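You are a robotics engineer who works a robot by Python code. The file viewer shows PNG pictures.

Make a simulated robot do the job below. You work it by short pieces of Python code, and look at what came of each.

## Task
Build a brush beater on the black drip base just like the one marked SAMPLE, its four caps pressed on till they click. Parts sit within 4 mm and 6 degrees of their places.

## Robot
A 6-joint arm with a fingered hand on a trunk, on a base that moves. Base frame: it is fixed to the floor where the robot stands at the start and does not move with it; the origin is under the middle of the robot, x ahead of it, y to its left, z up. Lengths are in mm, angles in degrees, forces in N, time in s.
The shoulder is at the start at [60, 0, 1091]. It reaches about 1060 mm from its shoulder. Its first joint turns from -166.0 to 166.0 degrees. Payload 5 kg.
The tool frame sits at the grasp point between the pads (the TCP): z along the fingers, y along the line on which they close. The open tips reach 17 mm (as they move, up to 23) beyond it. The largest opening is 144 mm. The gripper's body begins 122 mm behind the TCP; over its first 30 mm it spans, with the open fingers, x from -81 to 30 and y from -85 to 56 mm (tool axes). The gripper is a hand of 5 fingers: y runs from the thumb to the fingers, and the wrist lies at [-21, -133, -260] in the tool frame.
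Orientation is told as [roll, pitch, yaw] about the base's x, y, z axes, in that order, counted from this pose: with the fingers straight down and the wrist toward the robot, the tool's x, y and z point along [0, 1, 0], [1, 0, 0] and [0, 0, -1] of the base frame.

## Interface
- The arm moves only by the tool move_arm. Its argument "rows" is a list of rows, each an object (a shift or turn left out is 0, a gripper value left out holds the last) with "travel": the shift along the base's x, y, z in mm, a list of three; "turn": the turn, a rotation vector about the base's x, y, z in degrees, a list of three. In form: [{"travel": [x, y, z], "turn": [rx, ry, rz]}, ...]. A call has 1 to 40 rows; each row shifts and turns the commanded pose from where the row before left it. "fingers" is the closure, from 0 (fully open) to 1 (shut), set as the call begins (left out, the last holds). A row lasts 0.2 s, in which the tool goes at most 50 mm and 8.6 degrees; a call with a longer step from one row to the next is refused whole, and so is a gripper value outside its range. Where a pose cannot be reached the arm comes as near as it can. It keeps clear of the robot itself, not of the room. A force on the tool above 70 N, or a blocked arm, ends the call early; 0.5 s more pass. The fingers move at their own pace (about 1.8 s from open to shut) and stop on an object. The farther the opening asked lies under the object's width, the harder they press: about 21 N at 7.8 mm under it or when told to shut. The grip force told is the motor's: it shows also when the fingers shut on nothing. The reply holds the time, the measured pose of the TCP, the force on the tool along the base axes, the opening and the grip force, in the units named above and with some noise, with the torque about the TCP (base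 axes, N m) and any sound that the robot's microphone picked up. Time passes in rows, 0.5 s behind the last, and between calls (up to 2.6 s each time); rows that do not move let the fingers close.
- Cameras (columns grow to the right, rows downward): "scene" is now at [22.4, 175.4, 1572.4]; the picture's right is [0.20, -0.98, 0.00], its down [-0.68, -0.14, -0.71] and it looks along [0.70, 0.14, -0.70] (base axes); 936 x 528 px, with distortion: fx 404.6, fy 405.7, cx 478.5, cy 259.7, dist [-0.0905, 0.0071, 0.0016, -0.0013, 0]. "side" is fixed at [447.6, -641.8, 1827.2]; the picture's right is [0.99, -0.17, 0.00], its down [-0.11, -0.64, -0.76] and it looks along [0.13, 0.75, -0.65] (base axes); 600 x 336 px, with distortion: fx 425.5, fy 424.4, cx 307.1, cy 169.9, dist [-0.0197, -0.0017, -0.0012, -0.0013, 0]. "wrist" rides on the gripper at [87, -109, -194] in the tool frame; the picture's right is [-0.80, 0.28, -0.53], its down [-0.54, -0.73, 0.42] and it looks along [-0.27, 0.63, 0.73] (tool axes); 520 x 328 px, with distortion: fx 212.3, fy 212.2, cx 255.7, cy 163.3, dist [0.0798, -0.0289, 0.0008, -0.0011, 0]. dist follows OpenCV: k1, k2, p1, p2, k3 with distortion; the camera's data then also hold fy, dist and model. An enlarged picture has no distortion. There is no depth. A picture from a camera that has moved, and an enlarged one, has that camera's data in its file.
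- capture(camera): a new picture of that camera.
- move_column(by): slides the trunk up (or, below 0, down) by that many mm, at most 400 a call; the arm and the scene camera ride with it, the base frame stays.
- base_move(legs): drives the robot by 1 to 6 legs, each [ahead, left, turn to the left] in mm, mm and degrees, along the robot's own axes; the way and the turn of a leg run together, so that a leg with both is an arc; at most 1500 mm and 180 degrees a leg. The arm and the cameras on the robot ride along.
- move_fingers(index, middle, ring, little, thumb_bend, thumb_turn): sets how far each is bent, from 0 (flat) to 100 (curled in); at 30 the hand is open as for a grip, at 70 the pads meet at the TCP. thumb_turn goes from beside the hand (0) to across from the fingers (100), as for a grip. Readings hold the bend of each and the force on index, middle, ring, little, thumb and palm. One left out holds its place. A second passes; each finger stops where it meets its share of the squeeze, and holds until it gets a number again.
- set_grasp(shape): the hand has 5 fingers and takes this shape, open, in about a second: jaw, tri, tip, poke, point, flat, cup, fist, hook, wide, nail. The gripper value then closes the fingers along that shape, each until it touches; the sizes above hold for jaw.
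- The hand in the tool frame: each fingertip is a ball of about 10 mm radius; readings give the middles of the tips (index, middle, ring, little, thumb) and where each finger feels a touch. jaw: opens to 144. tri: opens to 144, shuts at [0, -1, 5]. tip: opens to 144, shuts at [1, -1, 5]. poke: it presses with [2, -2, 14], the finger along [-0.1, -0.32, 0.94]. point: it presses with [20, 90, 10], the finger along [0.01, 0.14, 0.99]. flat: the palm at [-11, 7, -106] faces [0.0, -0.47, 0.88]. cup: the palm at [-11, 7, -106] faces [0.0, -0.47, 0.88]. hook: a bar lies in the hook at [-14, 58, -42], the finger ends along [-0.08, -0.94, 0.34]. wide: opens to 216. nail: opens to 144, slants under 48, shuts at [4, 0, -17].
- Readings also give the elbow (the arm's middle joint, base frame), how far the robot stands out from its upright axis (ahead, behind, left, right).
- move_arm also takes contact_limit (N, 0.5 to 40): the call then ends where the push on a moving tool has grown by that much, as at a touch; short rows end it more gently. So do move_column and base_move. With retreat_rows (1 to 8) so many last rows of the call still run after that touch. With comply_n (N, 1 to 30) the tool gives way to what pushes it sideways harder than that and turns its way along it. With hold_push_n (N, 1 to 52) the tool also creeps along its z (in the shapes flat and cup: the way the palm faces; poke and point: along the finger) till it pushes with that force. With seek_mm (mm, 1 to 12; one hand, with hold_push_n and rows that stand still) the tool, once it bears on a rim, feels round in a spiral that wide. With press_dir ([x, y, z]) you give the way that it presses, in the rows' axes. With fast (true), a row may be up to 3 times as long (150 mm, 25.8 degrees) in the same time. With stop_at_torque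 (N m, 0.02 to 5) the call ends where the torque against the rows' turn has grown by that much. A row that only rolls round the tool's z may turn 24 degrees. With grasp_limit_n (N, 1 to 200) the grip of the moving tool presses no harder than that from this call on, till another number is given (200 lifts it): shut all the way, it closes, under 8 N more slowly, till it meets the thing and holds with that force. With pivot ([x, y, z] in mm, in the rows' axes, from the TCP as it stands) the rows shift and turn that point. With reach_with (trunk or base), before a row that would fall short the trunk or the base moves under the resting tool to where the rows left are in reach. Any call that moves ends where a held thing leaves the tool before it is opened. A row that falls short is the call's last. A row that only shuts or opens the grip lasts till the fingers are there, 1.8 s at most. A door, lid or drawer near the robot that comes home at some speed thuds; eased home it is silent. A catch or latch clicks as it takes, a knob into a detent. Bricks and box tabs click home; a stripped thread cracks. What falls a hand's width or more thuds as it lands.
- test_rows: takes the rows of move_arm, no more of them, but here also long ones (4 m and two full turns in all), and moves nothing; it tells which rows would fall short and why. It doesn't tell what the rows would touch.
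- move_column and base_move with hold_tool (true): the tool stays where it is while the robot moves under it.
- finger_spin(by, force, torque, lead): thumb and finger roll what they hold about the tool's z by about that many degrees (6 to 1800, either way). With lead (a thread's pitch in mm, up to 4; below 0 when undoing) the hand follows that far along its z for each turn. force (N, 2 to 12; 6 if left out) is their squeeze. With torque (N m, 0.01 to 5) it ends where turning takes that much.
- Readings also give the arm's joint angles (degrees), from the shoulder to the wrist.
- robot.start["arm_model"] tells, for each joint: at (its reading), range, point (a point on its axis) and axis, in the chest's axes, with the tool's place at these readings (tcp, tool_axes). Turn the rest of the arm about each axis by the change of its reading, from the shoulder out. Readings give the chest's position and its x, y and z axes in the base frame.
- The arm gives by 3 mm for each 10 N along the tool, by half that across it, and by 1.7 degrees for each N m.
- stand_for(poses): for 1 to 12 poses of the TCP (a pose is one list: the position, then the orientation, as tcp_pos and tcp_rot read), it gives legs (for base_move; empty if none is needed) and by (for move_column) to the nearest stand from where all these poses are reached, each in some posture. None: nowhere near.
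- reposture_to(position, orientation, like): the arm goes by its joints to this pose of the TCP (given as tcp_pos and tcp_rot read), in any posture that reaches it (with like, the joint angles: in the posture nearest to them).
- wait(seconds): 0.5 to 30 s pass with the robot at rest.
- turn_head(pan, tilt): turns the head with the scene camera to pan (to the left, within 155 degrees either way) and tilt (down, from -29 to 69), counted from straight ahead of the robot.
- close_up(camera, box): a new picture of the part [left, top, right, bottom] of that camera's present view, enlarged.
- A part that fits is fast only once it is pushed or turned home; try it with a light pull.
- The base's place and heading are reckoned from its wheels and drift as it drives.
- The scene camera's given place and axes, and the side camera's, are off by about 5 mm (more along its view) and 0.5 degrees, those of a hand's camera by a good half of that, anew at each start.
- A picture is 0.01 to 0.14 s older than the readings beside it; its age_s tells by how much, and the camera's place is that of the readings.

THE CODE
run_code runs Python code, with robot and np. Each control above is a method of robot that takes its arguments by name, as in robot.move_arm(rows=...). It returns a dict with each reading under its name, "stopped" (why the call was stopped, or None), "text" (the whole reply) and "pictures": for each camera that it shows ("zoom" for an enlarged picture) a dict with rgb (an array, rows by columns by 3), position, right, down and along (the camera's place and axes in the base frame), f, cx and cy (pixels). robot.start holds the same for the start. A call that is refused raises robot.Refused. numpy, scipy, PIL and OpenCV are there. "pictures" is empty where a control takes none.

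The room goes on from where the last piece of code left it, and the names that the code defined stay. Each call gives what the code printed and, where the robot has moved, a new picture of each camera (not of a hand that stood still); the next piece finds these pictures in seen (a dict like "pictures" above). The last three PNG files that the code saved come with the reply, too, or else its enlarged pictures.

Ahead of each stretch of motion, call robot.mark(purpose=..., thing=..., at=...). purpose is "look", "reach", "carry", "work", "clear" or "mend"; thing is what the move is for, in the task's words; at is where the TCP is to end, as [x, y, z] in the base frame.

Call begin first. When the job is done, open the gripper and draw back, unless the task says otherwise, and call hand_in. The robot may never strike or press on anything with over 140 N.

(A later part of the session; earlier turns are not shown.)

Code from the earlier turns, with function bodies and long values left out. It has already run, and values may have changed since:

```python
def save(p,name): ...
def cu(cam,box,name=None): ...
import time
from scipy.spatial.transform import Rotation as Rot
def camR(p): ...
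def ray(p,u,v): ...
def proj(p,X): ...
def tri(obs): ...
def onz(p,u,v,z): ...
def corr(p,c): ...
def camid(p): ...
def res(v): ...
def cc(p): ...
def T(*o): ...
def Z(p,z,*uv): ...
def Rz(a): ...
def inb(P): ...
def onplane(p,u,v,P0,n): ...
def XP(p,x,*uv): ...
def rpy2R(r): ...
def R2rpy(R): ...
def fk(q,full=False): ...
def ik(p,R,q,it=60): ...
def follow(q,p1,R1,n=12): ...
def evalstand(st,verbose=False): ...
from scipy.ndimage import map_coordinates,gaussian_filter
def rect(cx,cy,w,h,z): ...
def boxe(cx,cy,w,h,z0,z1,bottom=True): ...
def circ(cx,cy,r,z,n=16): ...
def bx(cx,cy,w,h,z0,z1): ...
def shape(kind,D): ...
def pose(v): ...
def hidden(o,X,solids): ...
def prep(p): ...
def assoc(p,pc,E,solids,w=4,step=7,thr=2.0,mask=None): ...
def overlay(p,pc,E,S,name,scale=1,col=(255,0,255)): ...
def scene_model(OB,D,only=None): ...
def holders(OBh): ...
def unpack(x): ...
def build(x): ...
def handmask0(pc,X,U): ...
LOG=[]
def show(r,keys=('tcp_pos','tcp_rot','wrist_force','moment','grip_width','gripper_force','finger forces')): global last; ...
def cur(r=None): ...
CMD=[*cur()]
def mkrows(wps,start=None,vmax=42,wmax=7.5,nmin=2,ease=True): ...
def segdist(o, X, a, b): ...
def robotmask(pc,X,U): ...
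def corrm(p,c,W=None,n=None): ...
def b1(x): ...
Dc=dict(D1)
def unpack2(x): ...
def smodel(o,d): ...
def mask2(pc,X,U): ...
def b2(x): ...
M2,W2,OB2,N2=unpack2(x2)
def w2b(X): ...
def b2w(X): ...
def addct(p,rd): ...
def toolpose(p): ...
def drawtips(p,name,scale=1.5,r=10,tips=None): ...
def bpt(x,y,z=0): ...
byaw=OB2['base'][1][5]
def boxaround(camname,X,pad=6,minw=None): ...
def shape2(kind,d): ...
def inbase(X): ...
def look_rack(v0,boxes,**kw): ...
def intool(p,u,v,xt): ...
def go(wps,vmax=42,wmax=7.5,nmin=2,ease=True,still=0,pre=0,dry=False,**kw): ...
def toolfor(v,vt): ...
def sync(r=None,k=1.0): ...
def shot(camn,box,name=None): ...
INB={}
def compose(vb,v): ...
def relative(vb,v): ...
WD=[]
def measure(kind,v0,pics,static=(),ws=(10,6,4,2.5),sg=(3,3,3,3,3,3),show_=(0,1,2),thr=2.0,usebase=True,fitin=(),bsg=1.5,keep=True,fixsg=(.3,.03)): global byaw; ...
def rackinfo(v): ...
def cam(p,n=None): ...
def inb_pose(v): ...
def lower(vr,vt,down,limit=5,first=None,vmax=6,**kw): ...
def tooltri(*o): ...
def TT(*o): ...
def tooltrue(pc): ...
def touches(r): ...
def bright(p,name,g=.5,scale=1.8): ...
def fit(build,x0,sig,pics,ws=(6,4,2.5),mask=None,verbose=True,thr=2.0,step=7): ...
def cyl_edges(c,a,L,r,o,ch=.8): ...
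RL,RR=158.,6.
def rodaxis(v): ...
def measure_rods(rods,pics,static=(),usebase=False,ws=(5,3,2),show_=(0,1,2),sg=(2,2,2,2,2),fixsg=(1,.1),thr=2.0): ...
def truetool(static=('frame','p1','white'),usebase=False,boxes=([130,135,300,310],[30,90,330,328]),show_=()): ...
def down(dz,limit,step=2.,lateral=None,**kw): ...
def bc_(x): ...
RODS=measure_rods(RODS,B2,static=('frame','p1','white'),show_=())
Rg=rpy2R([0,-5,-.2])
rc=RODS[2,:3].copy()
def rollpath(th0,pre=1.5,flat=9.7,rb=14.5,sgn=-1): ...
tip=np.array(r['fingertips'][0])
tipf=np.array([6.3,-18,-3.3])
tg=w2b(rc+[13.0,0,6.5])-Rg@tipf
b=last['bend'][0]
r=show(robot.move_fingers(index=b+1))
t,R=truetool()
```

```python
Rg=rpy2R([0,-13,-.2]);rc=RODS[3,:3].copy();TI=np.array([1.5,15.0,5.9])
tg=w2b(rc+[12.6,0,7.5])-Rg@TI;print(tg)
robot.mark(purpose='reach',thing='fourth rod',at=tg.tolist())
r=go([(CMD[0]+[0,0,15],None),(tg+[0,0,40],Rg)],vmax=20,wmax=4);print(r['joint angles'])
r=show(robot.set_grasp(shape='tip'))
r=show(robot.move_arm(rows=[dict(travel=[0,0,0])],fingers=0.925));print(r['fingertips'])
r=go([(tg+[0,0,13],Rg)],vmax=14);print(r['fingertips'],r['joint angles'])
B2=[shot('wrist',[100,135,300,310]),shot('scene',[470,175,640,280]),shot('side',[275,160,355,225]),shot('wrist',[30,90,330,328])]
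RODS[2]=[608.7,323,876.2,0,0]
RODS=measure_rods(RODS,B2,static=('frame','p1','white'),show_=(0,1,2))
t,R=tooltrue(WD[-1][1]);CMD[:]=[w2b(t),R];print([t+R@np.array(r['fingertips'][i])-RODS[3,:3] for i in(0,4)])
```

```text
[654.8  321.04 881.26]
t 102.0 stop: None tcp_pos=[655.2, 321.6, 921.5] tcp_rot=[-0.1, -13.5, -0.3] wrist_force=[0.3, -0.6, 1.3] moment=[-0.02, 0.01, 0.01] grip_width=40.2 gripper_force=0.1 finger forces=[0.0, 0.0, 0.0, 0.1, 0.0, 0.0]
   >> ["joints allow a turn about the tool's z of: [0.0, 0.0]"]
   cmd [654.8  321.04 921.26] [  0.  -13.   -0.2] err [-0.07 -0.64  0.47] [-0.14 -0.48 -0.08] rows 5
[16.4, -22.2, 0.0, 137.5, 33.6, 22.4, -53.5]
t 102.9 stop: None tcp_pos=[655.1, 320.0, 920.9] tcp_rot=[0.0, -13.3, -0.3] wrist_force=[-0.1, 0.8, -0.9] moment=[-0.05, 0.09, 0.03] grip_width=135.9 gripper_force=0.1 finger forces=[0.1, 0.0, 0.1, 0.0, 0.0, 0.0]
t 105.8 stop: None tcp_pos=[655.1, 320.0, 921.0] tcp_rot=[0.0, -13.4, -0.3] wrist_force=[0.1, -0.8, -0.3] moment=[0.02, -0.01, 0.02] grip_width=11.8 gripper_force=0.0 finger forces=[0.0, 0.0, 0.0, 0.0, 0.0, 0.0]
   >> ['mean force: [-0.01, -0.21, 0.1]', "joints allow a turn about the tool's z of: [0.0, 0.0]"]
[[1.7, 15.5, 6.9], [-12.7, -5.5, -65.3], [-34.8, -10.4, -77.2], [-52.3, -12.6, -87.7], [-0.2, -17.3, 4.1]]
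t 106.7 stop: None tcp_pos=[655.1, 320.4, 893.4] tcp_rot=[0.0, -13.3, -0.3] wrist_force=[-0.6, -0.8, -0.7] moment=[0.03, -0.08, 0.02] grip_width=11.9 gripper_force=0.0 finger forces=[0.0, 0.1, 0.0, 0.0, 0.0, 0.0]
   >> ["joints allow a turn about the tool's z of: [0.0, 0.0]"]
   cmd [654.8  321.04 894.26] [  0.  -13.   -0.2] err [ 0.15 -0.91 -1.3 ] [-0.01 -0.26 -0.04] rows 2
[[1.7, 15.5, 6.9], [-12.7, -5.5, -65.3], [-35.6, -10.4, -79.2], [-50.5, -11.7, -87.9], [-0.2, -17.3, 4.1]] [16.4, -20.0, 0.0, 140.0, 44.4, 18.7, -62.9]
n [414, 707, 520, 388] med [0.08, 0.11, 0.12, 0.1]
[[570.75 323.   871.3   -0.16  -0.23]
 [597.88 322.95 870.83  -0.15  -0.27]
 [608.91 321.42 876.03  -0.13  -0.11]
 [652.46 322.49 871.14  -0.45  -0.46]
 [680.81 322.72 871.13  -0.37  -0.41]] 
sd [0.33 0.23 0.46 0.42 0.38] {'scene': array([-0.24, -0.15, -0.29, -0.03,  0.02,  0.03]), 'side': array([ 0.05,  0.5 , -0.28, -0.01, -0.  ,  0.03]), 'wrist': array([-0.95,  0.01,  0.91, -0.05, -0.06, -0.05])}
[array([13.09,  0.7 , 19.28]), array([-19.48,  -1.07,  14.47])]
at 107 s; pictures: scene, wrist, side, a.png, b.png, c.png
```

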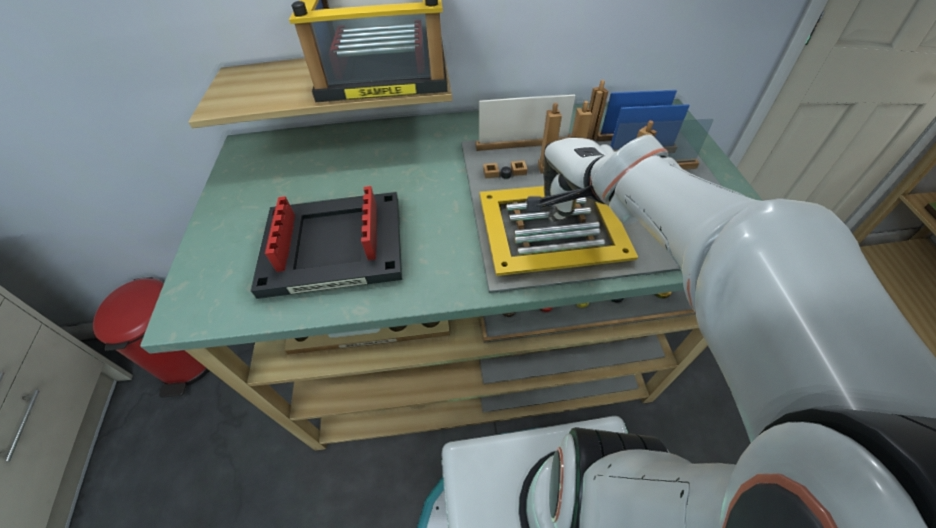

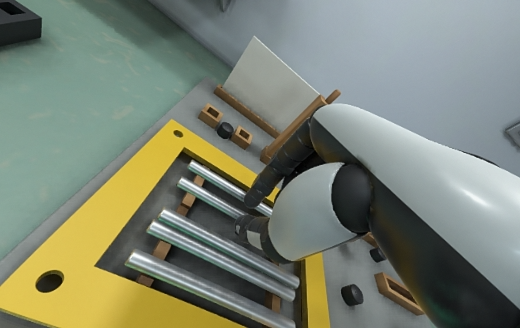

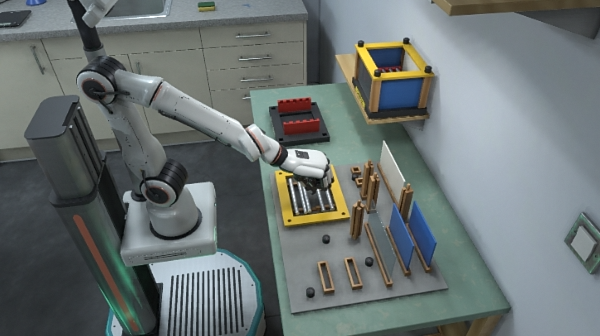

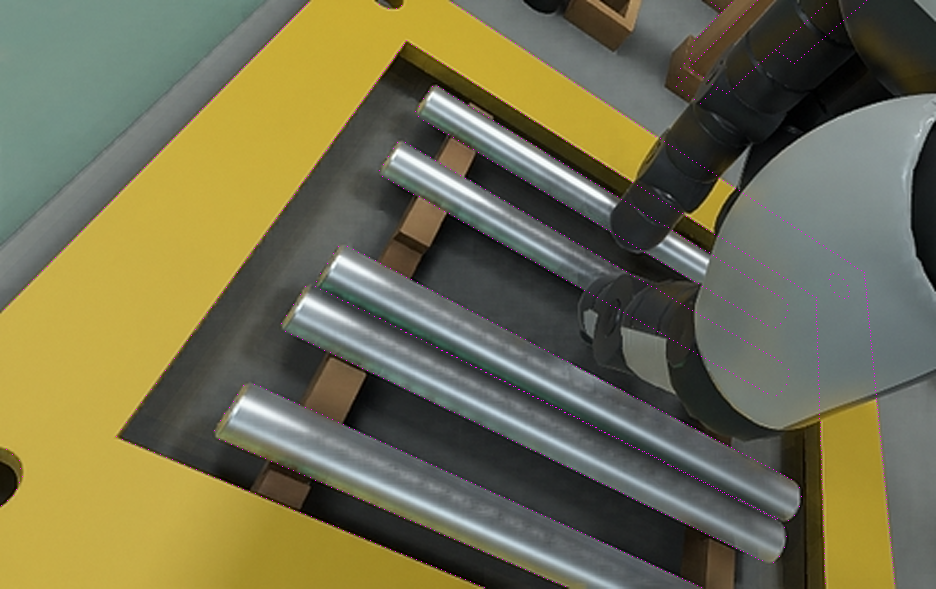

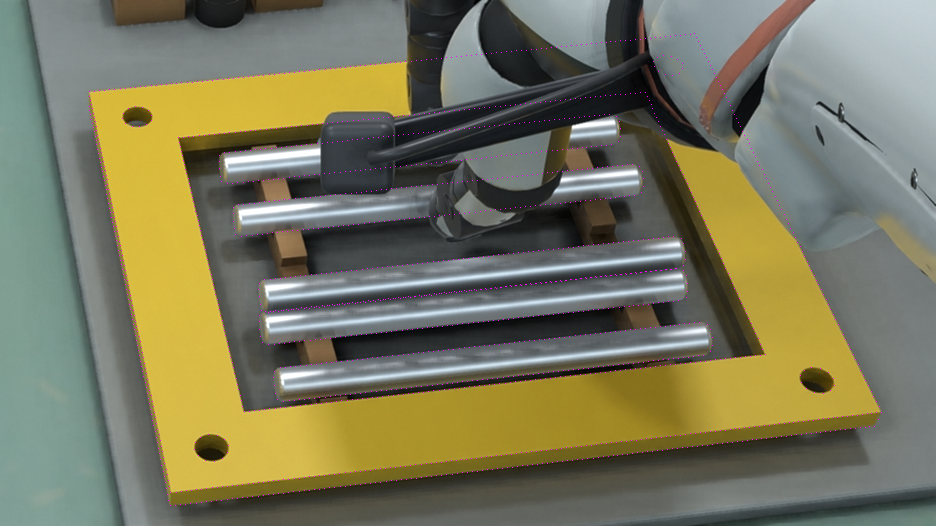

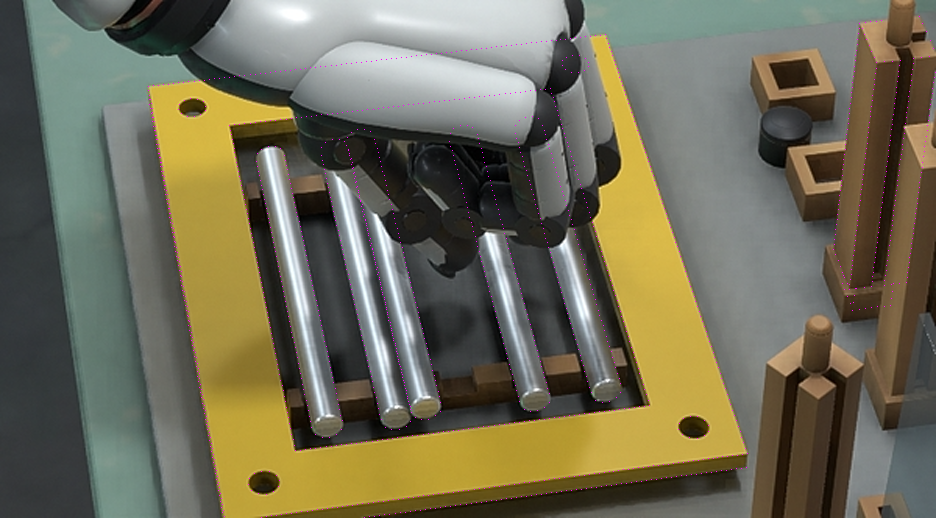

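```python
r=down(10.3,2.5,step=1.5,lateral=(CMD[0]+[-.2,0,-3],CMD[1]));print(r['fingertips'])
t,R=tooltrue((measure_rods([],[shot('wrist',[30,90,330,328])],static=('frame','p1','white'),show_=()),WD[-1][1])[1]);print([t+R@np.array(r['fingertips'][i])-RODS[3,:3] for i in(0,4)])
```

```text
t 108.8 stop: None tcp_pos=[654.5, 319.8, 880.4] tcp_rot=[0.0, -13.3, -0.4] wrist_force=[0.0, 0.3, 0.3] moment=[0.02, 0.01, 0.02] grip_width=12.1 gripper_force=0.1 finger forces=[0.5, 0.1, 0.0, 0.0, 0.0, 0.0]
   >> ['touch: [[2.4, 5.8, 7.2], -, -, -, -]', "joints allow a turn about the tool's z of: [0.0, -100.0]"]
   now [653.77 321.09 880.37] err [ 1.25 -1.4   0.31]
[[1.1, 15.9, 6.3], [-12.7, -5.5, -65.3], [-35.6, -10.4, -79.2], [-50.5, -11.7, -87.9], [-0.2, -17.3, 4.1]]
n [215] med [0.07]
[] 
sd  {'wrist': array([-1.1 ,  0.26, -0.83, -0.06, -0.06,  0.03])}
[array([14.05,  0.25,  6.7 ]), array([-18.77,  -0.92,   1.17])]
at 109 s; pictures: scene, wrist, side, 340_zoom.png
```

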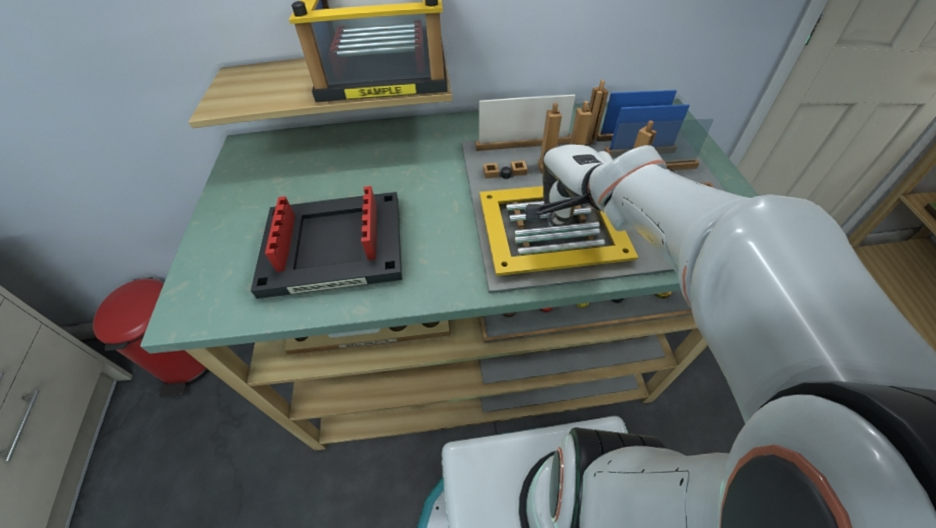

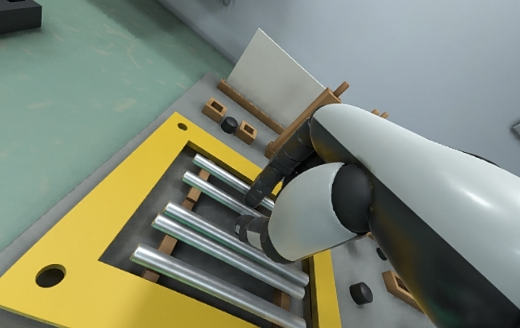

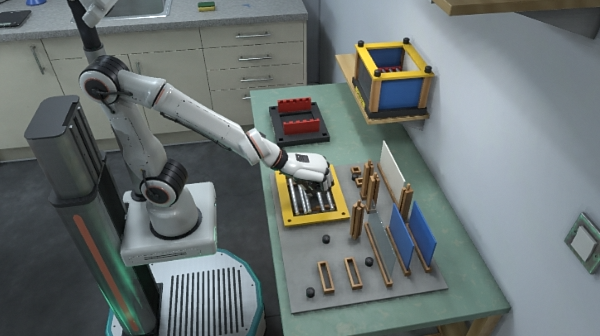

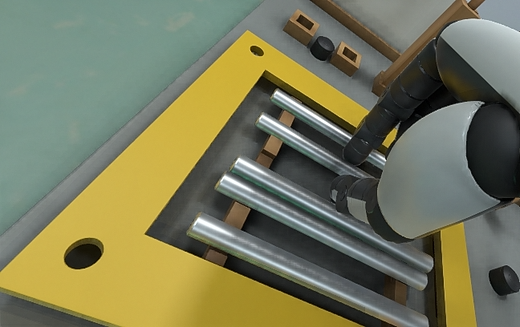

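```python
r=show(robot.move_arm(rows=[dict(travel=[0,0,0])],fingers=1.0,grasp_limit_n=8));print(r['fingertips'])
robot.mark(purpose='carry',thing='fourth rod',at=(CMD[0]+[0,0,20]).tolist())
rows=[dict(travel=[0,0,z]) for z in(0,2,4,6,6)]+[dict(travel=[0,0,0])]*2
r=show(robot.move_arm(rows=rows));print(r['fingertips']);print(sync(r)[0])
fa=shot('side',[280,160,355,225],'a.png');fb=shot('wrist',[130,135,300,310],'b.png');fc=shot('scene',[490,175,620,265],'c.png')
```

```text
t 109.9 stop: None tcp_pos=[654.5, 319.8, 880.4] tcp_rot=[0.0, -13.3, -0.4] wrist_force=[-0.4, 0.6, 0.4] moment=[-0.03, -0.01, -0.01] grip_width=9.6 gripper_force=7.8 finger forces=[6.2, 0.0, 0.1, 0.1, 5.8, 0.1]
   >> ['mean force: [0.01, 0.21, 0.07]', 'touch: [[1.7, 6.1, 6.9], -, -, -, [1.2, -5.5, 6.0]]', "joints allow a turn about the tool's z of: [0.0, -100.0]"]
[[1.9, 14.6, 4.6], [-11.1, -4.8, -73.9], [-34.9, -10.3, -85.0], [-50.9, -11.4, -93.9], [-0.4, -12.5, 4.9]]
t 111.5 stop: None tcp_pos=[655.6, 320.6, 898.5] tcp_rot=[0.0, -13.4, -0.4] wrist_force=[0.5, -0.1, -0.4] moment=[-0.01, -0.01, 0.01] grip_width=8.7 gripper_force=7.8 finger forces=[5.8, 0.0, 0.1, 0.0, 5.8, 0.1]
   >> ['mean force: [0.11, 0.03, -0.33]', 'touch: [[1.1, 6.1, 6.5], -, -, -, [0.7, -4.1, 6.1]]', "joints allow a turn about the tool's z of: [0.0, 0.0]"]
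[[1.2, 13.4, 5.7], [-12.7, -1.6, -83.2], [-35.1, -6.7, -92.5], [-52.2, -7.6, -100.4], [-0.4, -12.5, 4.9]]
[655.35 320.16 898.05]
at 112 s; pictures: scene, wrist, side, a.png, b.png, c.png
```

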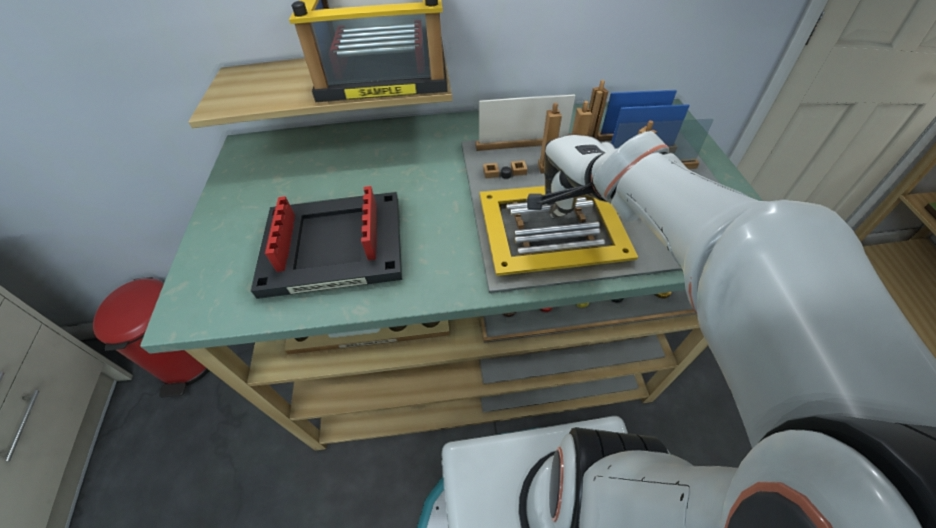

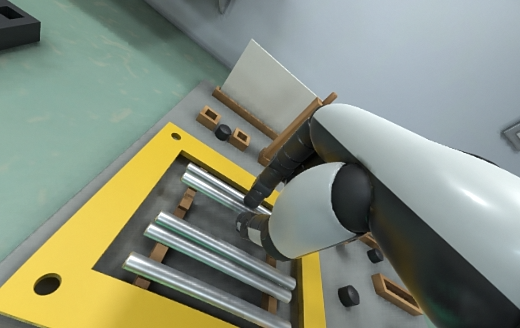

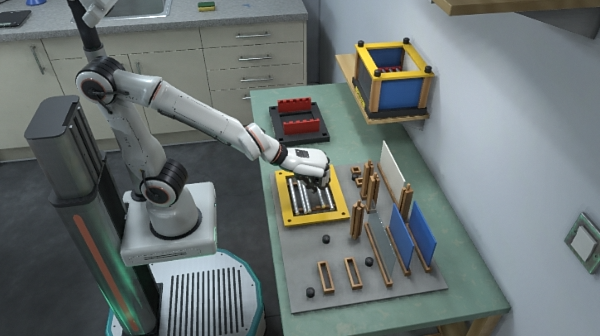

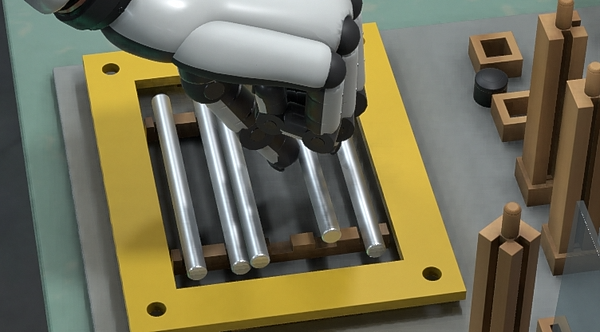

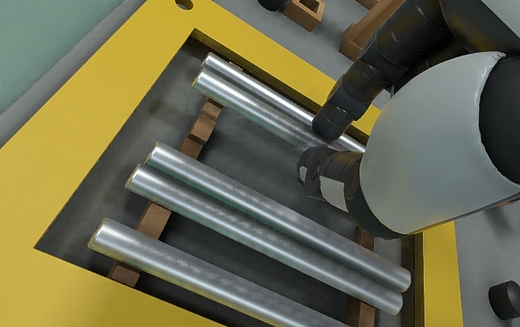

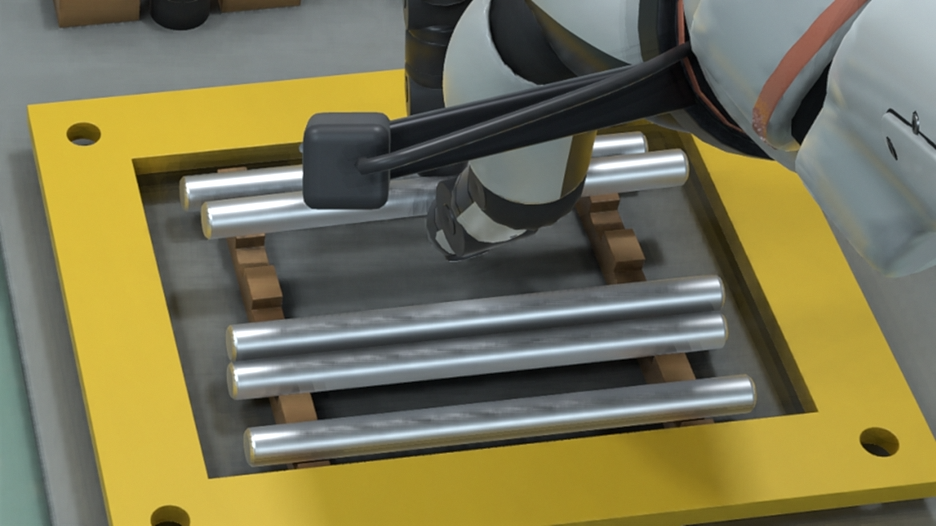

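```python
RT=np.array([0.9,1.0,8.0])
def rodhover(xp,tilt,h=13):
    Rg=rpy2R([0,tilt,0]);Rg=Rz(byaw)@Rg
    return w2b(bpt(xp,0,49.8+h))-Rg@RT,Rg
tg,Rg=rodhover(52,-13);p0=CMD[0].copy();print(tg)
robot.mark(purpose='carry',thing='fourth rod',at=tg.tolist())
wp=[(p0+[4,5,35],[0,-9,0]),([690,480,975],[0,-6,.5]),(tg+[0,-25,24],Rg),(tg,Rg)]
r=go(wp,vmax=36,still=1);print(r['fingertips'],r['joint angles'])
```

```text
[704.84 732.01 945.63]
t 115.7 stop: None tcp_pos=[703.9, 732.0, 946.6] tcp_rot=[-0.1, -12.7, 1.0] wrist_force=[0.4, -0.8, -0.4] moment=[-0.02, -0.01, 0.0] grip_width=8.7 gripper_force=8.1 finger forces=[5.4, 0.1, 0.0, 0.0, 5.6, 0.0]
   >> ['touch: [[1.3, 6.1, 7.0], -, -, -, [-0.6, -4.9, 5.6]]', "joints allow a turn about the tool's z of: [120.0, -20.0]"]
   cmd [704.84 732.01 945.63] [  0.   -13.     1.03] err [-0.33  0.05  0.34] [-0.03  0.28 -0.03] rows 16
[[1.2, 13.4, 5.7], [-11.7, -2.9, -82.8], [-35.1, -6.7, -92.5], [-52.2, -7.6, -100.4], [-0.4, -12.5, 4.9]] [-44.2, 5.1, 0.0, 107.2, -65.9, 47.2, 64.8]
at 116 s; pictures: scene, wrist, side
```

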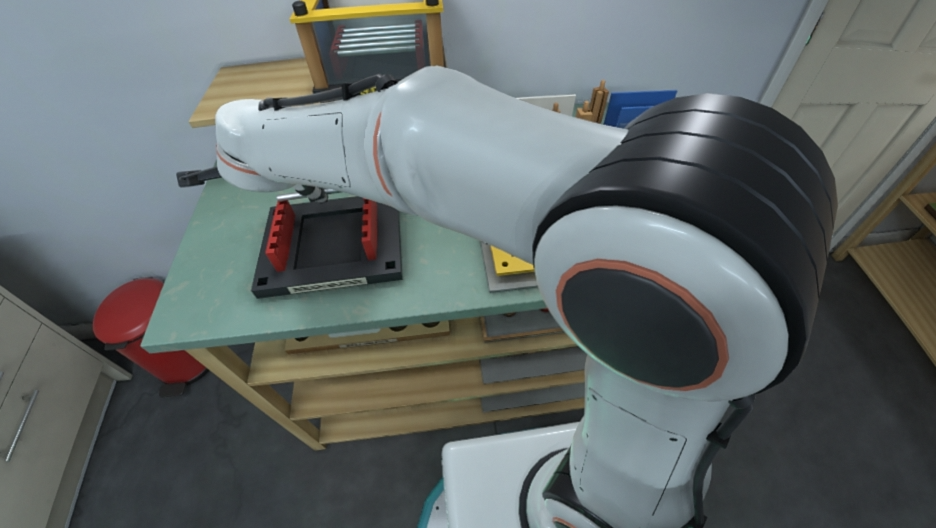

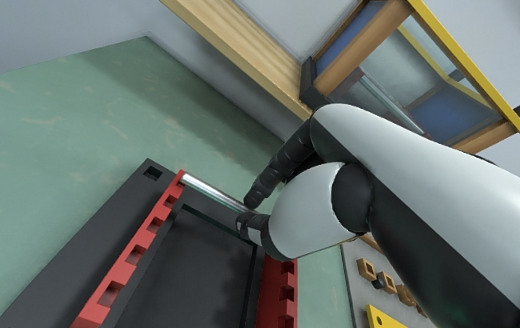

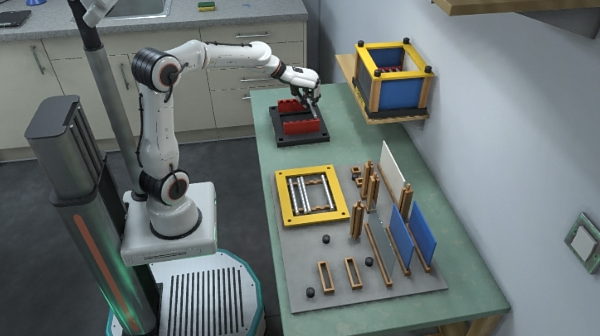

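```python
def basepics():
    return [shot('wrist',[140,140,260,240]),shot('side',[265,80,345,148]),shot('scene',[245,175,405,300]),shot('wrist',[20,140,320,328])]
C1_=basepics()
for k in('r1','r2'):
    v0=INB.pop(k)[1];other='r2' if k=='r1' else 'r1'
    v=measure('rack',inb_pose(v0),C1_,fitin=(other,),show_=(),fixsg=(1,.1),bsg=.3,sg=(.5,.5,.3,.5,.5,.6),ws=(6,4,2.5));vv=relative(OB2['base'][1],v);INB[k]=('rack',list(vv));print(k,vv)
def rodguess():
    t,R=CMD;return np.r_[b2w(t+R@RT),0,byaw]
def rodinfo(v):
    a=rodaxis(v);print('centre',inbase(v[:3]),'left end',inbase(v[:3]+79*a),'right end',inbase(v[:3]-79*a))
v=measure_rods([rodguess()],C1_,usebase=True,ws=(12,8,5,3,2),sg=(3,3,3,4,4))[0];rodinfo(v)
```

```text
n [303, 312, 321, 352] med [0.19, 0.21, 0.11, 0.22]
pose [649.18 810.51 925.33   0.03   0.02  90.6 ] sd [0.28 0.25 0.14 0.12 0.09 0.07] base moved [-0.02 -0.02  0.  ]
{'scene': array([ 0.18, -0.02, -0.33,  0.02,  0.01,  0.  ]), 'side': array([-0.07,  0.35, -0.21,  0.  ,  0.01, -0.01]), 'wrist': array([ 0.33, -1.03,  0.74, -0.12, -0.05,  0.12])}
r1 [ 0.05 78.04 50.17  0.03  0.02 89.57]
n [303, 312, 321, 340] med [0.18, 0.15, 0.11, 0.19]
pose [652.01 654.49 925.15  -0.23   0.76 -89.05] sd [0.27 0.28 0.14 0.23 0.28 0.31] base moved [-0.04 -0.01 -0.01]
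{'scene': array([ 0.15, -0.  , -0.3 ,  0.02,  0.02, -0.  ]), 'side': array([-0.03,  0.42, -0.12,  0.  ,  0.02, -0.01]), 'wrist': array([ 0.32, -1.05,  0.71, -0.12, -0.05,  0.12])}
r2 [  0.13 -78.    49.98  -0.23   0.76 -90.07]
n [322, 328, 320, 351] med [0.18, 0.15, 0.1, 0.19]
[[704.47 734.03 936.01   0.36  -0.31]] 
sd [0.64 0.21 0.9  0.72 0.64] {'scene': array([ 0.14, -0.02, -0.29,  0.02,  0.02,  0.  ]), 'side': array([-0.04,  0.48, -0.15, -0.  ,  0.02, -0.01]), 'wrist': array([ 0.32, -1.04,  0.7 , -0.12, -0.05,  0.12])}
centre [54.    0.6  60.84] left end [55.84 79.57 61.35] right end [ 52.16 -78.38  60.34]
at 116 s; pictures: a.png, b.png, c.png
```

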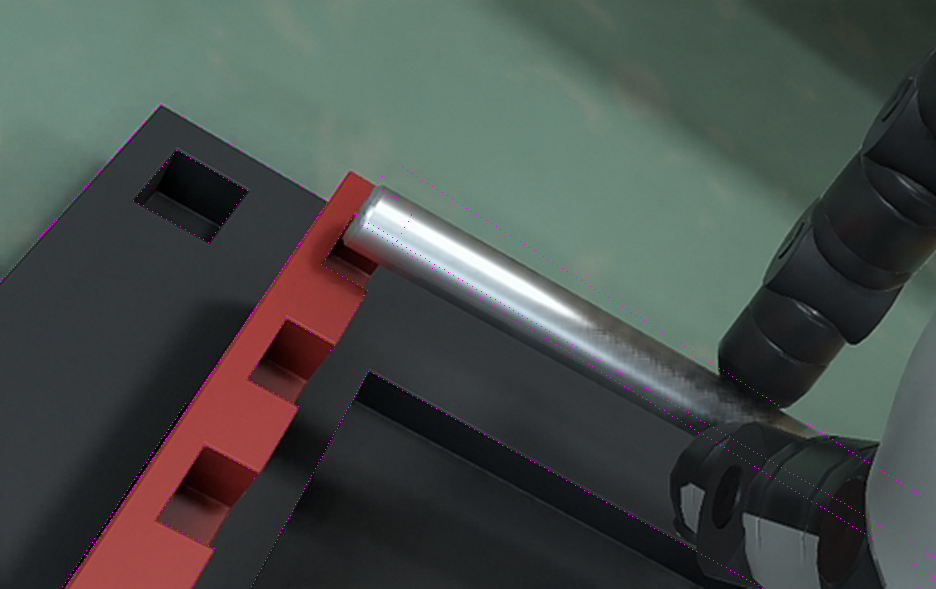

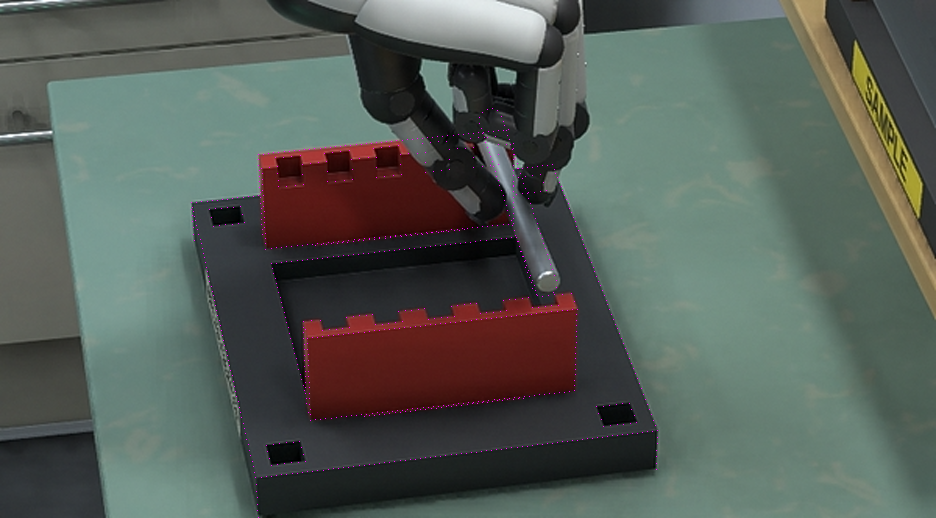

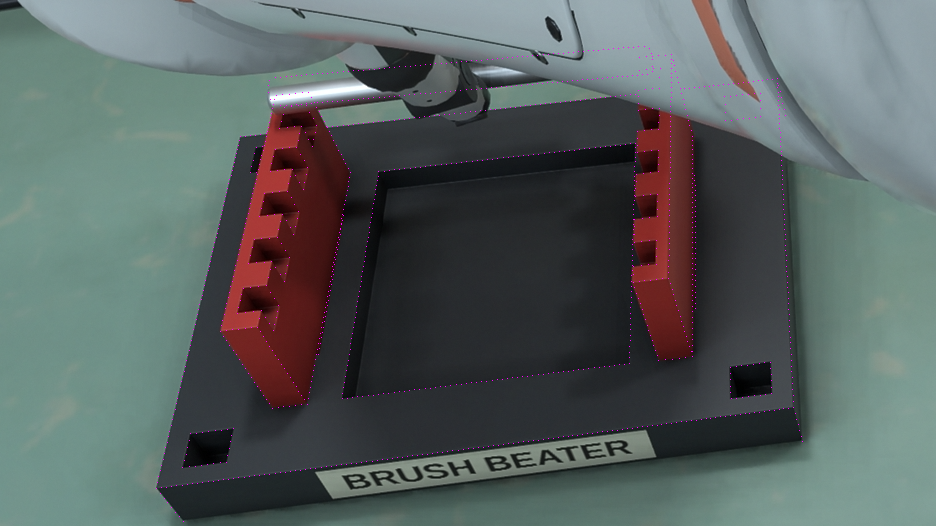

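```python
from scipy.optimize import differential_evolution
def rodsearch(v0,pics,rng=(5,4,5,5,5),usebase=True,static=()):
    st={k:OB2[k] for k in static}
    if usebase:
        st['base']=OB2['base'];st.update({k:(v[0],inb_pose(v[1])) for k,v in INB.items()})
    Es,Ss=smodel(st,Dc);cs=sorted({p['cam'] for p in pics})
    def b(x): return Es,Ss,[cam(p,x[6*cs.index(p['cam']):][:6]) for p in pics]
    csg=sum([([2]*3+[.2]*3) if c=='wrist' else ([1]*3+[.1]*3) for c in cs],[])
    x,_=fit(b,np.zeros(6*len(cs)),csg,pics,ws=(8,4,2.5),mask=robotmask,verbose=False);cams=b(x)[2]
    dat=[]
    for p,c in zip(pics,cams):
        g=gaussian_filter(prep(p),(.8,.8,0));gy,gx=np.gradient(g,axis=(0,1))
        E=cyl_edges(np.array(v0[:3]),rodaxis(v0),RL,RR,np.array(c['position']));idx=np.r_[[0]*30,[1]*30,np.repeat(np.arange(2,10),2)];tt=np.r_[np.linspace(0,1,30),np.linspace(0,1,30),[.25,.75]*8]
        X=E[idx,0]+(E[idx,1]-E[idx,0])*tt[:,None];U=proj(c,X);H,W=g.shape[:2]
        ok=~robotmask(c,X,U)&~hidden(np.array(c['position']),X,Ss)&(U[:,0]>5)&(U[:,0]<W-5)&(U[:,1]>5)&(U[:,1]<H-5)
        if ok.sum()>3: dat.append((c,gx,gy,idx[ok],tt[ok],H,W))
    def score(v):
        s=0
        for c,gx,gy,idx,tt,H,W in dat:
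            E=cyl_edges(np.array(v[:3]),rodaxis(v),RL,RR,np.array(c['position']));A=proj(c,E[idx,0]);B=proj(c,E[idx,1]);U=proj(c,E[idx,0]+(E[idx,1]-E[idx,0])*tt[:,None])
            d=B-A;d/=np.linalg.norm(d,axis=1)[:,None]+1e-9;u=np.clip(np.rint(U[:,0]).astype(int),0,W-1);w=np.clip(np.rint(U[:,1]).astype(int),0,H-1)
            m=np.linalg.norm(gx[w,u]*(-d[:,1:2])+gy[w,u]*d[:,0:1],axis=1);s+=np.tanh(m/12).sum()
        return -s
    so=differential_evolution(score,[(a-b_,a+b_) for a,b_ in zip(v0,rng)],maxiter=45,popsize=16,seed=1,polish=False,tol=1e-4)
    print('search',so.x,round(so.fun,1),sum(len(d[3]) for d in dat));return so.x
t0=time.time();v=rodsearch(rodguess(),C1_);print(time.time()-t0)
v=measure_rods([v],C1_,usebase=True,ws=(3,2.5,2),sg=(1,1,1,1,1))[0];rodinfo(v)
```

```text
search [702.47 733.99 937.16  -0.52   2.4 ] -80.4 100
6.970218181610107
n [325, 329, 320, 364] med [0.18, 0.15, 0.1, 0.2]
[[702.81 732.96 937.67  -0.42   1.78]] 
sd [0.46 0.18 0.65 0.51 0.43] {'scene': array([ 0.14, -0.01, -0.28,  0.02,  0.02,  0.  ]), 'side': array([-0.04,  0.45, -0.12, -0.  ,  0.02, -0.01]), 'wrist': array([ 0.31, -1.04,  0.69, -0.12, -0.06,  0.12])}
centre [52.32 -0.45 62.5 ] left end [51.28 78.55 61.93] right end [ 53.37 -79.44  63.08]
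at 116 s; pictures: a.png, b.png, c.png
```

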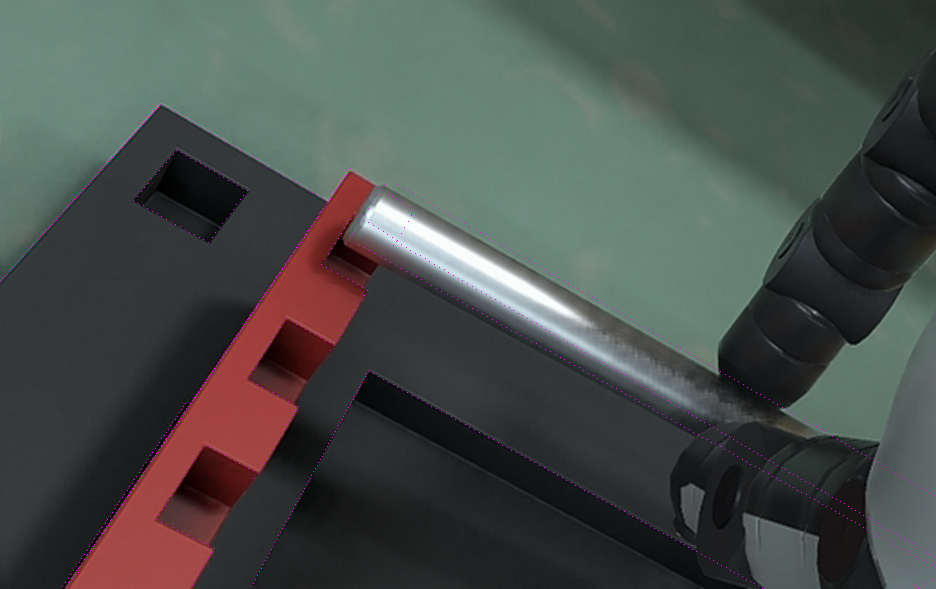

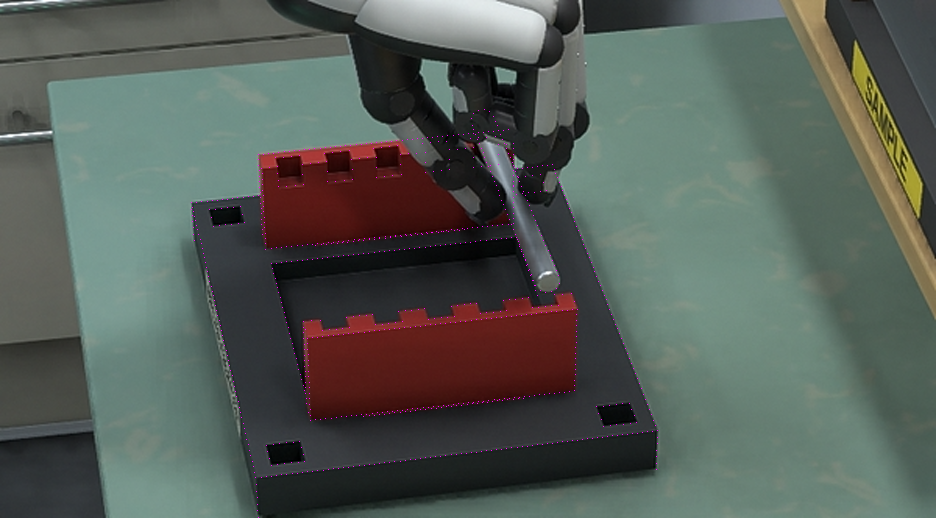

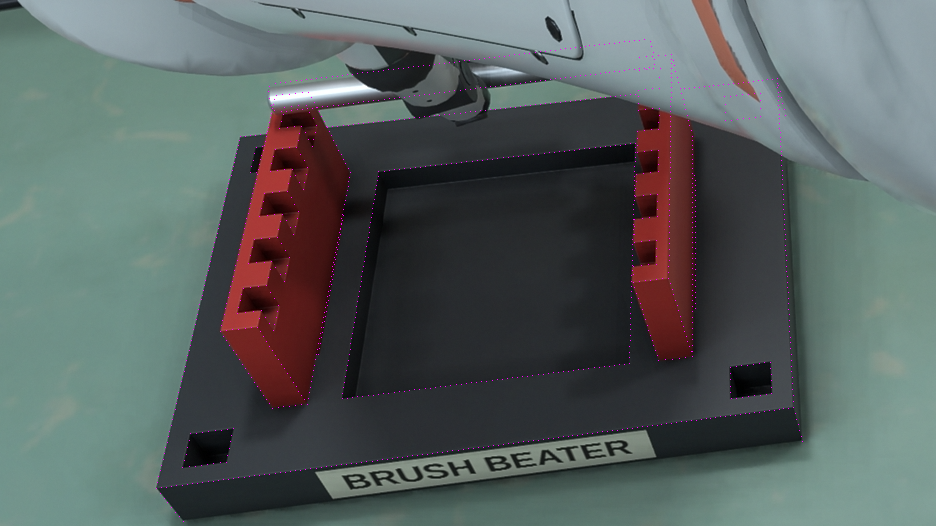

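```python
def rodtool(v,xp,y,z,tilt=None):
    t,R=CMD;a=rodaxis(v);b=Rz(byaw)@[0,1,0];n=np.cross(a,b);dR=Rot.from_rotvec(n).as_matrix()
    if tilt is not None: dR=Rot.from_rotvec(b*np.radians(tilt)).as_matrix()@dR
    return w2b(bpt(xp,y,z))+dR@(t-w2b(v[:3])),dR@R
p1_,R1_=rodtool(v,52,-.2,57.5)
robot.mark(purpose='carry',thing='fourth rod',at=(p1_-[0,0,13.5]).tolist())
r=down(14.5,1.5,step=1.8,lateral=(p1_,R1_));print(r['fingertips'],'sank',p1_[2]-CMD[0][2])
C1_=basepics();g=np.r_[bpt(52,-.2,57.5-(p1_[2]-CMD[0][2])),0,byaw]
v=measure_rods([rodsearch(g,C1_,rng=(3,2,4,3,3))],C1_,usebase=True,ws=(3,2.5,2),sg=(1,1,1,1,1))[0];rodinfo(v)
```

```text
t 118.5 stop: stopped in row 10: the force on the tool changed by as much as was asked; the commanded pose now lies on the row's line, as far along as the tool got tcp_pos=[703.5, 732.1, 928.3] tcp_rot=[0.4, -12.8, 0.3] wrist_force=[-0.7, -0.4, 1.0] moment=[-0.02, 0.01, -0.01] grip_width=8.8 gripper_force=8.4 finger forces=[5.8, 0.1, 0.0, 0.1, 6.2, 0.1]
   >> ['touch: [[1.8, 5.9, 7.5], -, -, -, [0.2, -5.0, 6.4]]', "joints allow a turn about the tool's z of: [120.0, -20.0]", "stopped in row 10: the force on the tool changed by as much as was asked; the commanded pose now lies on the row's line, as far along as the tool got"]
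   now [704.41 732.25 928.21] err [-0.51  0.14  0.  ]
[[0.7, 13.6, 5.0], [-11.7, -2.9, -82.8], [-36.3, -5.6, -92.7], [-52.2, -7.6, -100.4], [-0.4, -12.5, 4.9]] sank 12.509703348904395
search [702.24 735.05 920.07  -0.81   0.19] -54.6 63
n [363, 299, 273, 356] med [0.45, 0.14, 0.11, 0.23]
[[702.26 735.04 919.67  -0.92   0.24]] 
sd [0.47 1.   0.62 0.69 0.54] {'scene': array([ 0.21,  0.31, -0.21, -0.01,  0.02, -0.  ]), 'side': array([-0.06,  0.41, -0.08, -0.  ,  0.01, -0.01]), 'wrist': array([ 0.4 , -1.21, -0.23, -0.  , -0.14, -0.04])}
centre [51.81  1.65 44.5 ] left end [52.89 80.63 43.24] right end [ 50.72 -77.33  45.77]
at 118 s; pictures: scene, wrist, side, a.png, b.png, c.png
```

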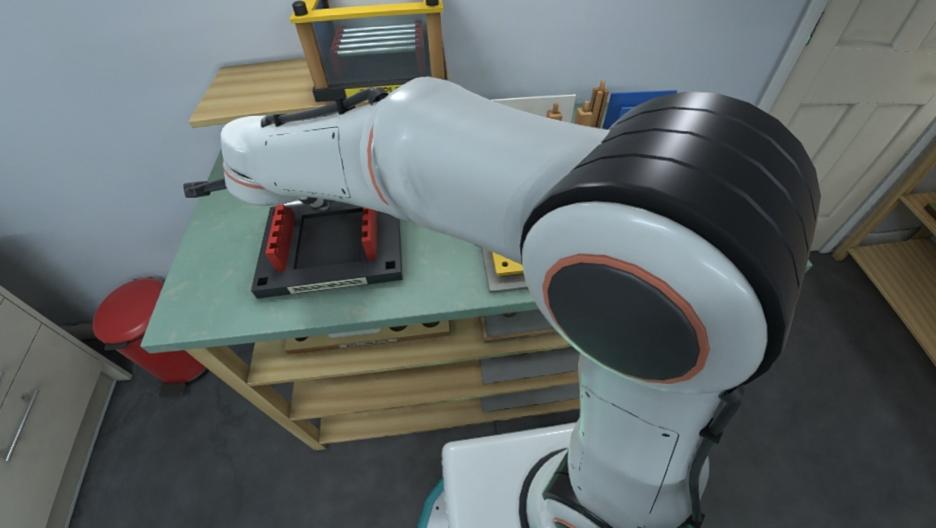

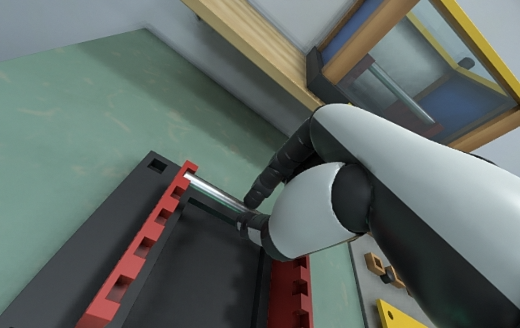

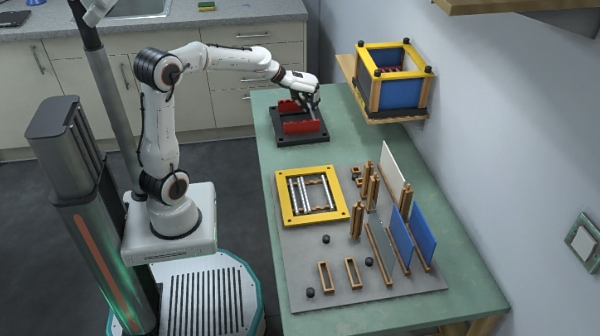

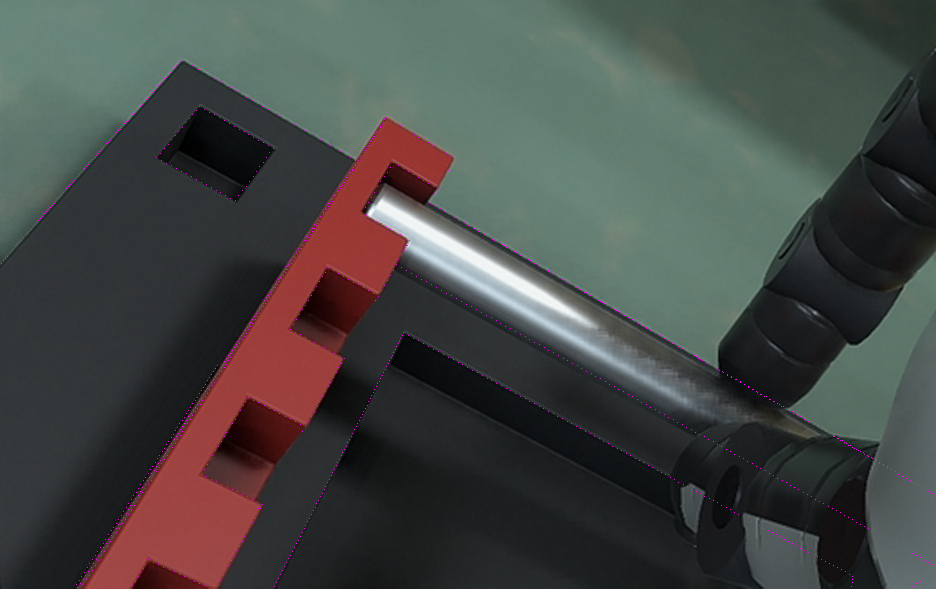

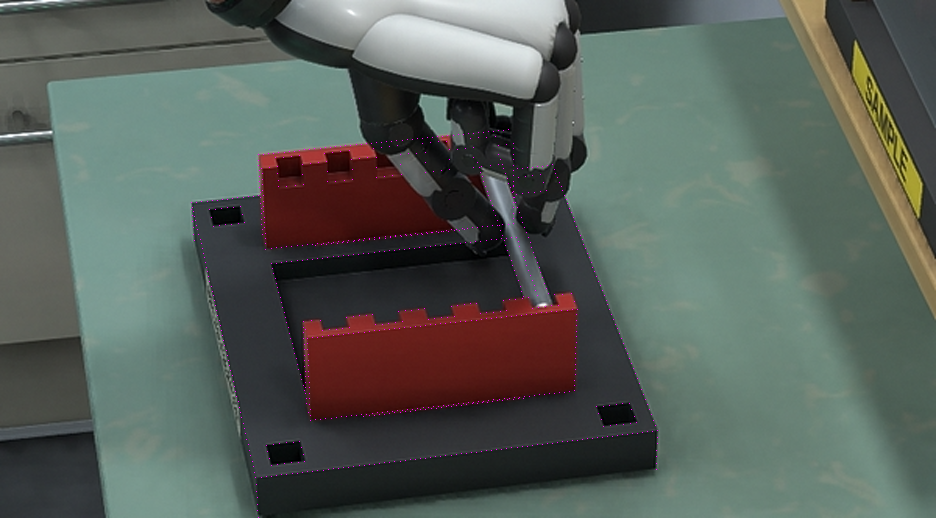

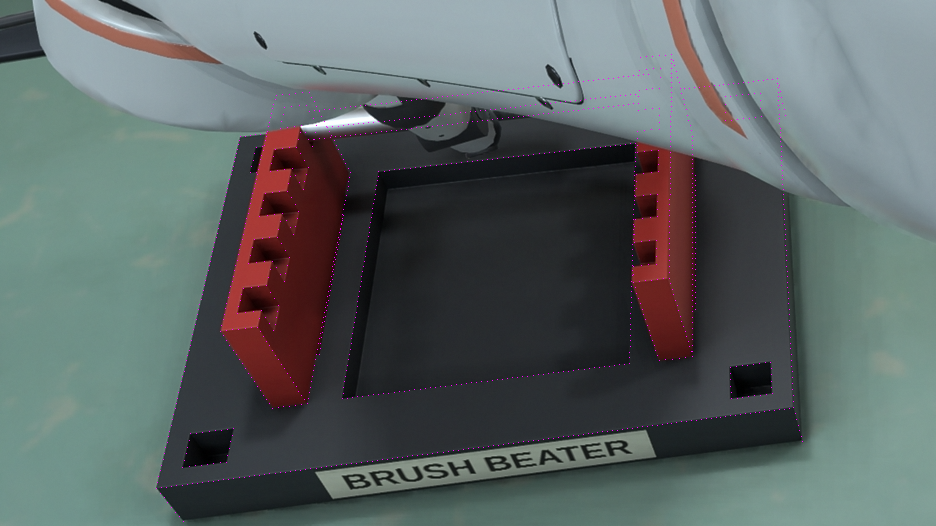

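```python
PLACED=[52]
p0=CMD[0].copy();robot.mark(purpose='clear',thing='fourth rod',at=(p0+[0,0,45]).tolist())
r=show(robot.move_arm(rows=[dict(travel=[0,0,0])],fingers=0.915));print(r['fingertips'])
TI=np.array(r['fingertips'][0]);TT_=np.array(r['fingertips'][4])
Rg=rpy2R([0,27,-.2]);rc=RODS[2,:3].copy()
tg=w2b(rc+[16.8,.9,-3.8])-Rg@TI;print(tg,'thumb',b2w(tg+Rg@TT_)-rc)
robot.mark(purpose='reach',thing='middle rod',at=tg.tolist())
r=go([(p0+[-1,0,18],None),(p0+[-5,-20,48],None),([650,480,965],[0,8,0]),(tg+[0,10,45],Rg),(tg+[0,0,22],Rg)]);print(r['fingertips'],r['joint angles'])
def traypics(): return [shot('wrist',[100,135,300,310]),shot('scene',[470,175,640,280]),shot('side',[275,160,355,225]),shot('wrist',[30,90,330,328])]
LEFT=[0,1,2,4]
def traylook(show_=(0,None,None)):
    RODS[LEFT]=measure_rods(RODS[LEFT],traypics(),static=('frame','p1','white'),show_=show_,ws=(6,4,3,2),sg=(.7,.7,.3,.3,.5))
    t,R=tooltrue(WD[-1][1]);CMD[:]=[w2b(t),R];return t,R
t,R=traylook();print([t+R@np.array(r['fingertips'][i])-RODS[2,:3] for i in(0,4)])
```

```text
t 119.2 stop: None tcp_pos=[703.7, 732.1, 928.6] tcp_rot=[0.4, -12.8, 0.3] wrist_force=[-0.1, 0.3, 0.8] moment=[-0.01, 0.0, 0.0] grip_width=10.0 gripper_force=0.1 finger forces=[0.6, 0.0, 0.0, 0.1, 0.6, 0.0]
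   >> ['mean force: [-0.35, 0.01, 0.37]', 'touch: [[1.4, 5.5, 8.3], -, -, -, [-0.2, -4.6, 6.9]]', "joints allow a turn about the tool's z of: [120.0, -20.0]"]
[[1.0, 15.6, 5.0], [-11.7, -2.9, -82.8], [-36.3, -5.6, -92.7], [-52.2, -7.6, -100.4], [0.1, -15.1, 3.6]]
[619.17 320.88 883.86] thumb [-9.92  0.1  11.38]
t 122.4 stop: None tcp_pos=[619.8, 317.9, 906.5] tcp_rot=[0.3, 27.3, -0.1] wrist_force=[-0.2, 0.0, 0.5] moment=[0.02, -0.03, 0.02] grip_width=13.6 gripper_force=0.1 finger forces=[0.0, 0.0, 0.1, 0.0, 0.0, 0.0]
   >> ["joints allow a turn about the tool's z of: [120.0, -100.0]"]
   cmd [619.17 320.88 905.86] [ 0.  27.  -0.2] err [ 0.57 -2.47  0.4 ] [ 0.23  0.28 -0.06] rows 14
[[0.8, 16.0, 6.2], [-12.3, -5.3, -66.5], [-35.8, -9.9, -78.3], [-50.5, -12.1, -87.9], [0.5, -17.4, 3.9]] [11.2, 0.3, 0.0, 108.6, -17.7, 72.4, -31.8]
n [302, 953, 546, 290] med [0.11, 0.1, 0.12, 0.08]
[[570.78 323.04 871.23  -0.08  -0.17]
 [597.88 322.94 870.83  -0.26  -0.34]
 [608.76 321.43 876.16  -0.07  -0.07]
 [680.71 322.81 871.24  -0.21  -0.3 ]] 
sd [0.14 0.16 0.16 0.17 0.15] {'scene': array([-0.18,  0.31,  0.4 , -0.04,  0.06,  0.01]), 'side': array([ 0.07,  0.25, -0.22, -0.  , -0.  ,  0.04]), 'wrist': array([-0.64, -0.45,  0.19,  0.07,  0.03,  0.11])}
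[array([16.59,  0.16, 17.01]), array([-12.03,  -0.13,  34.36])]
at 122 s; pictures: scene, wrist, side, a.png
```

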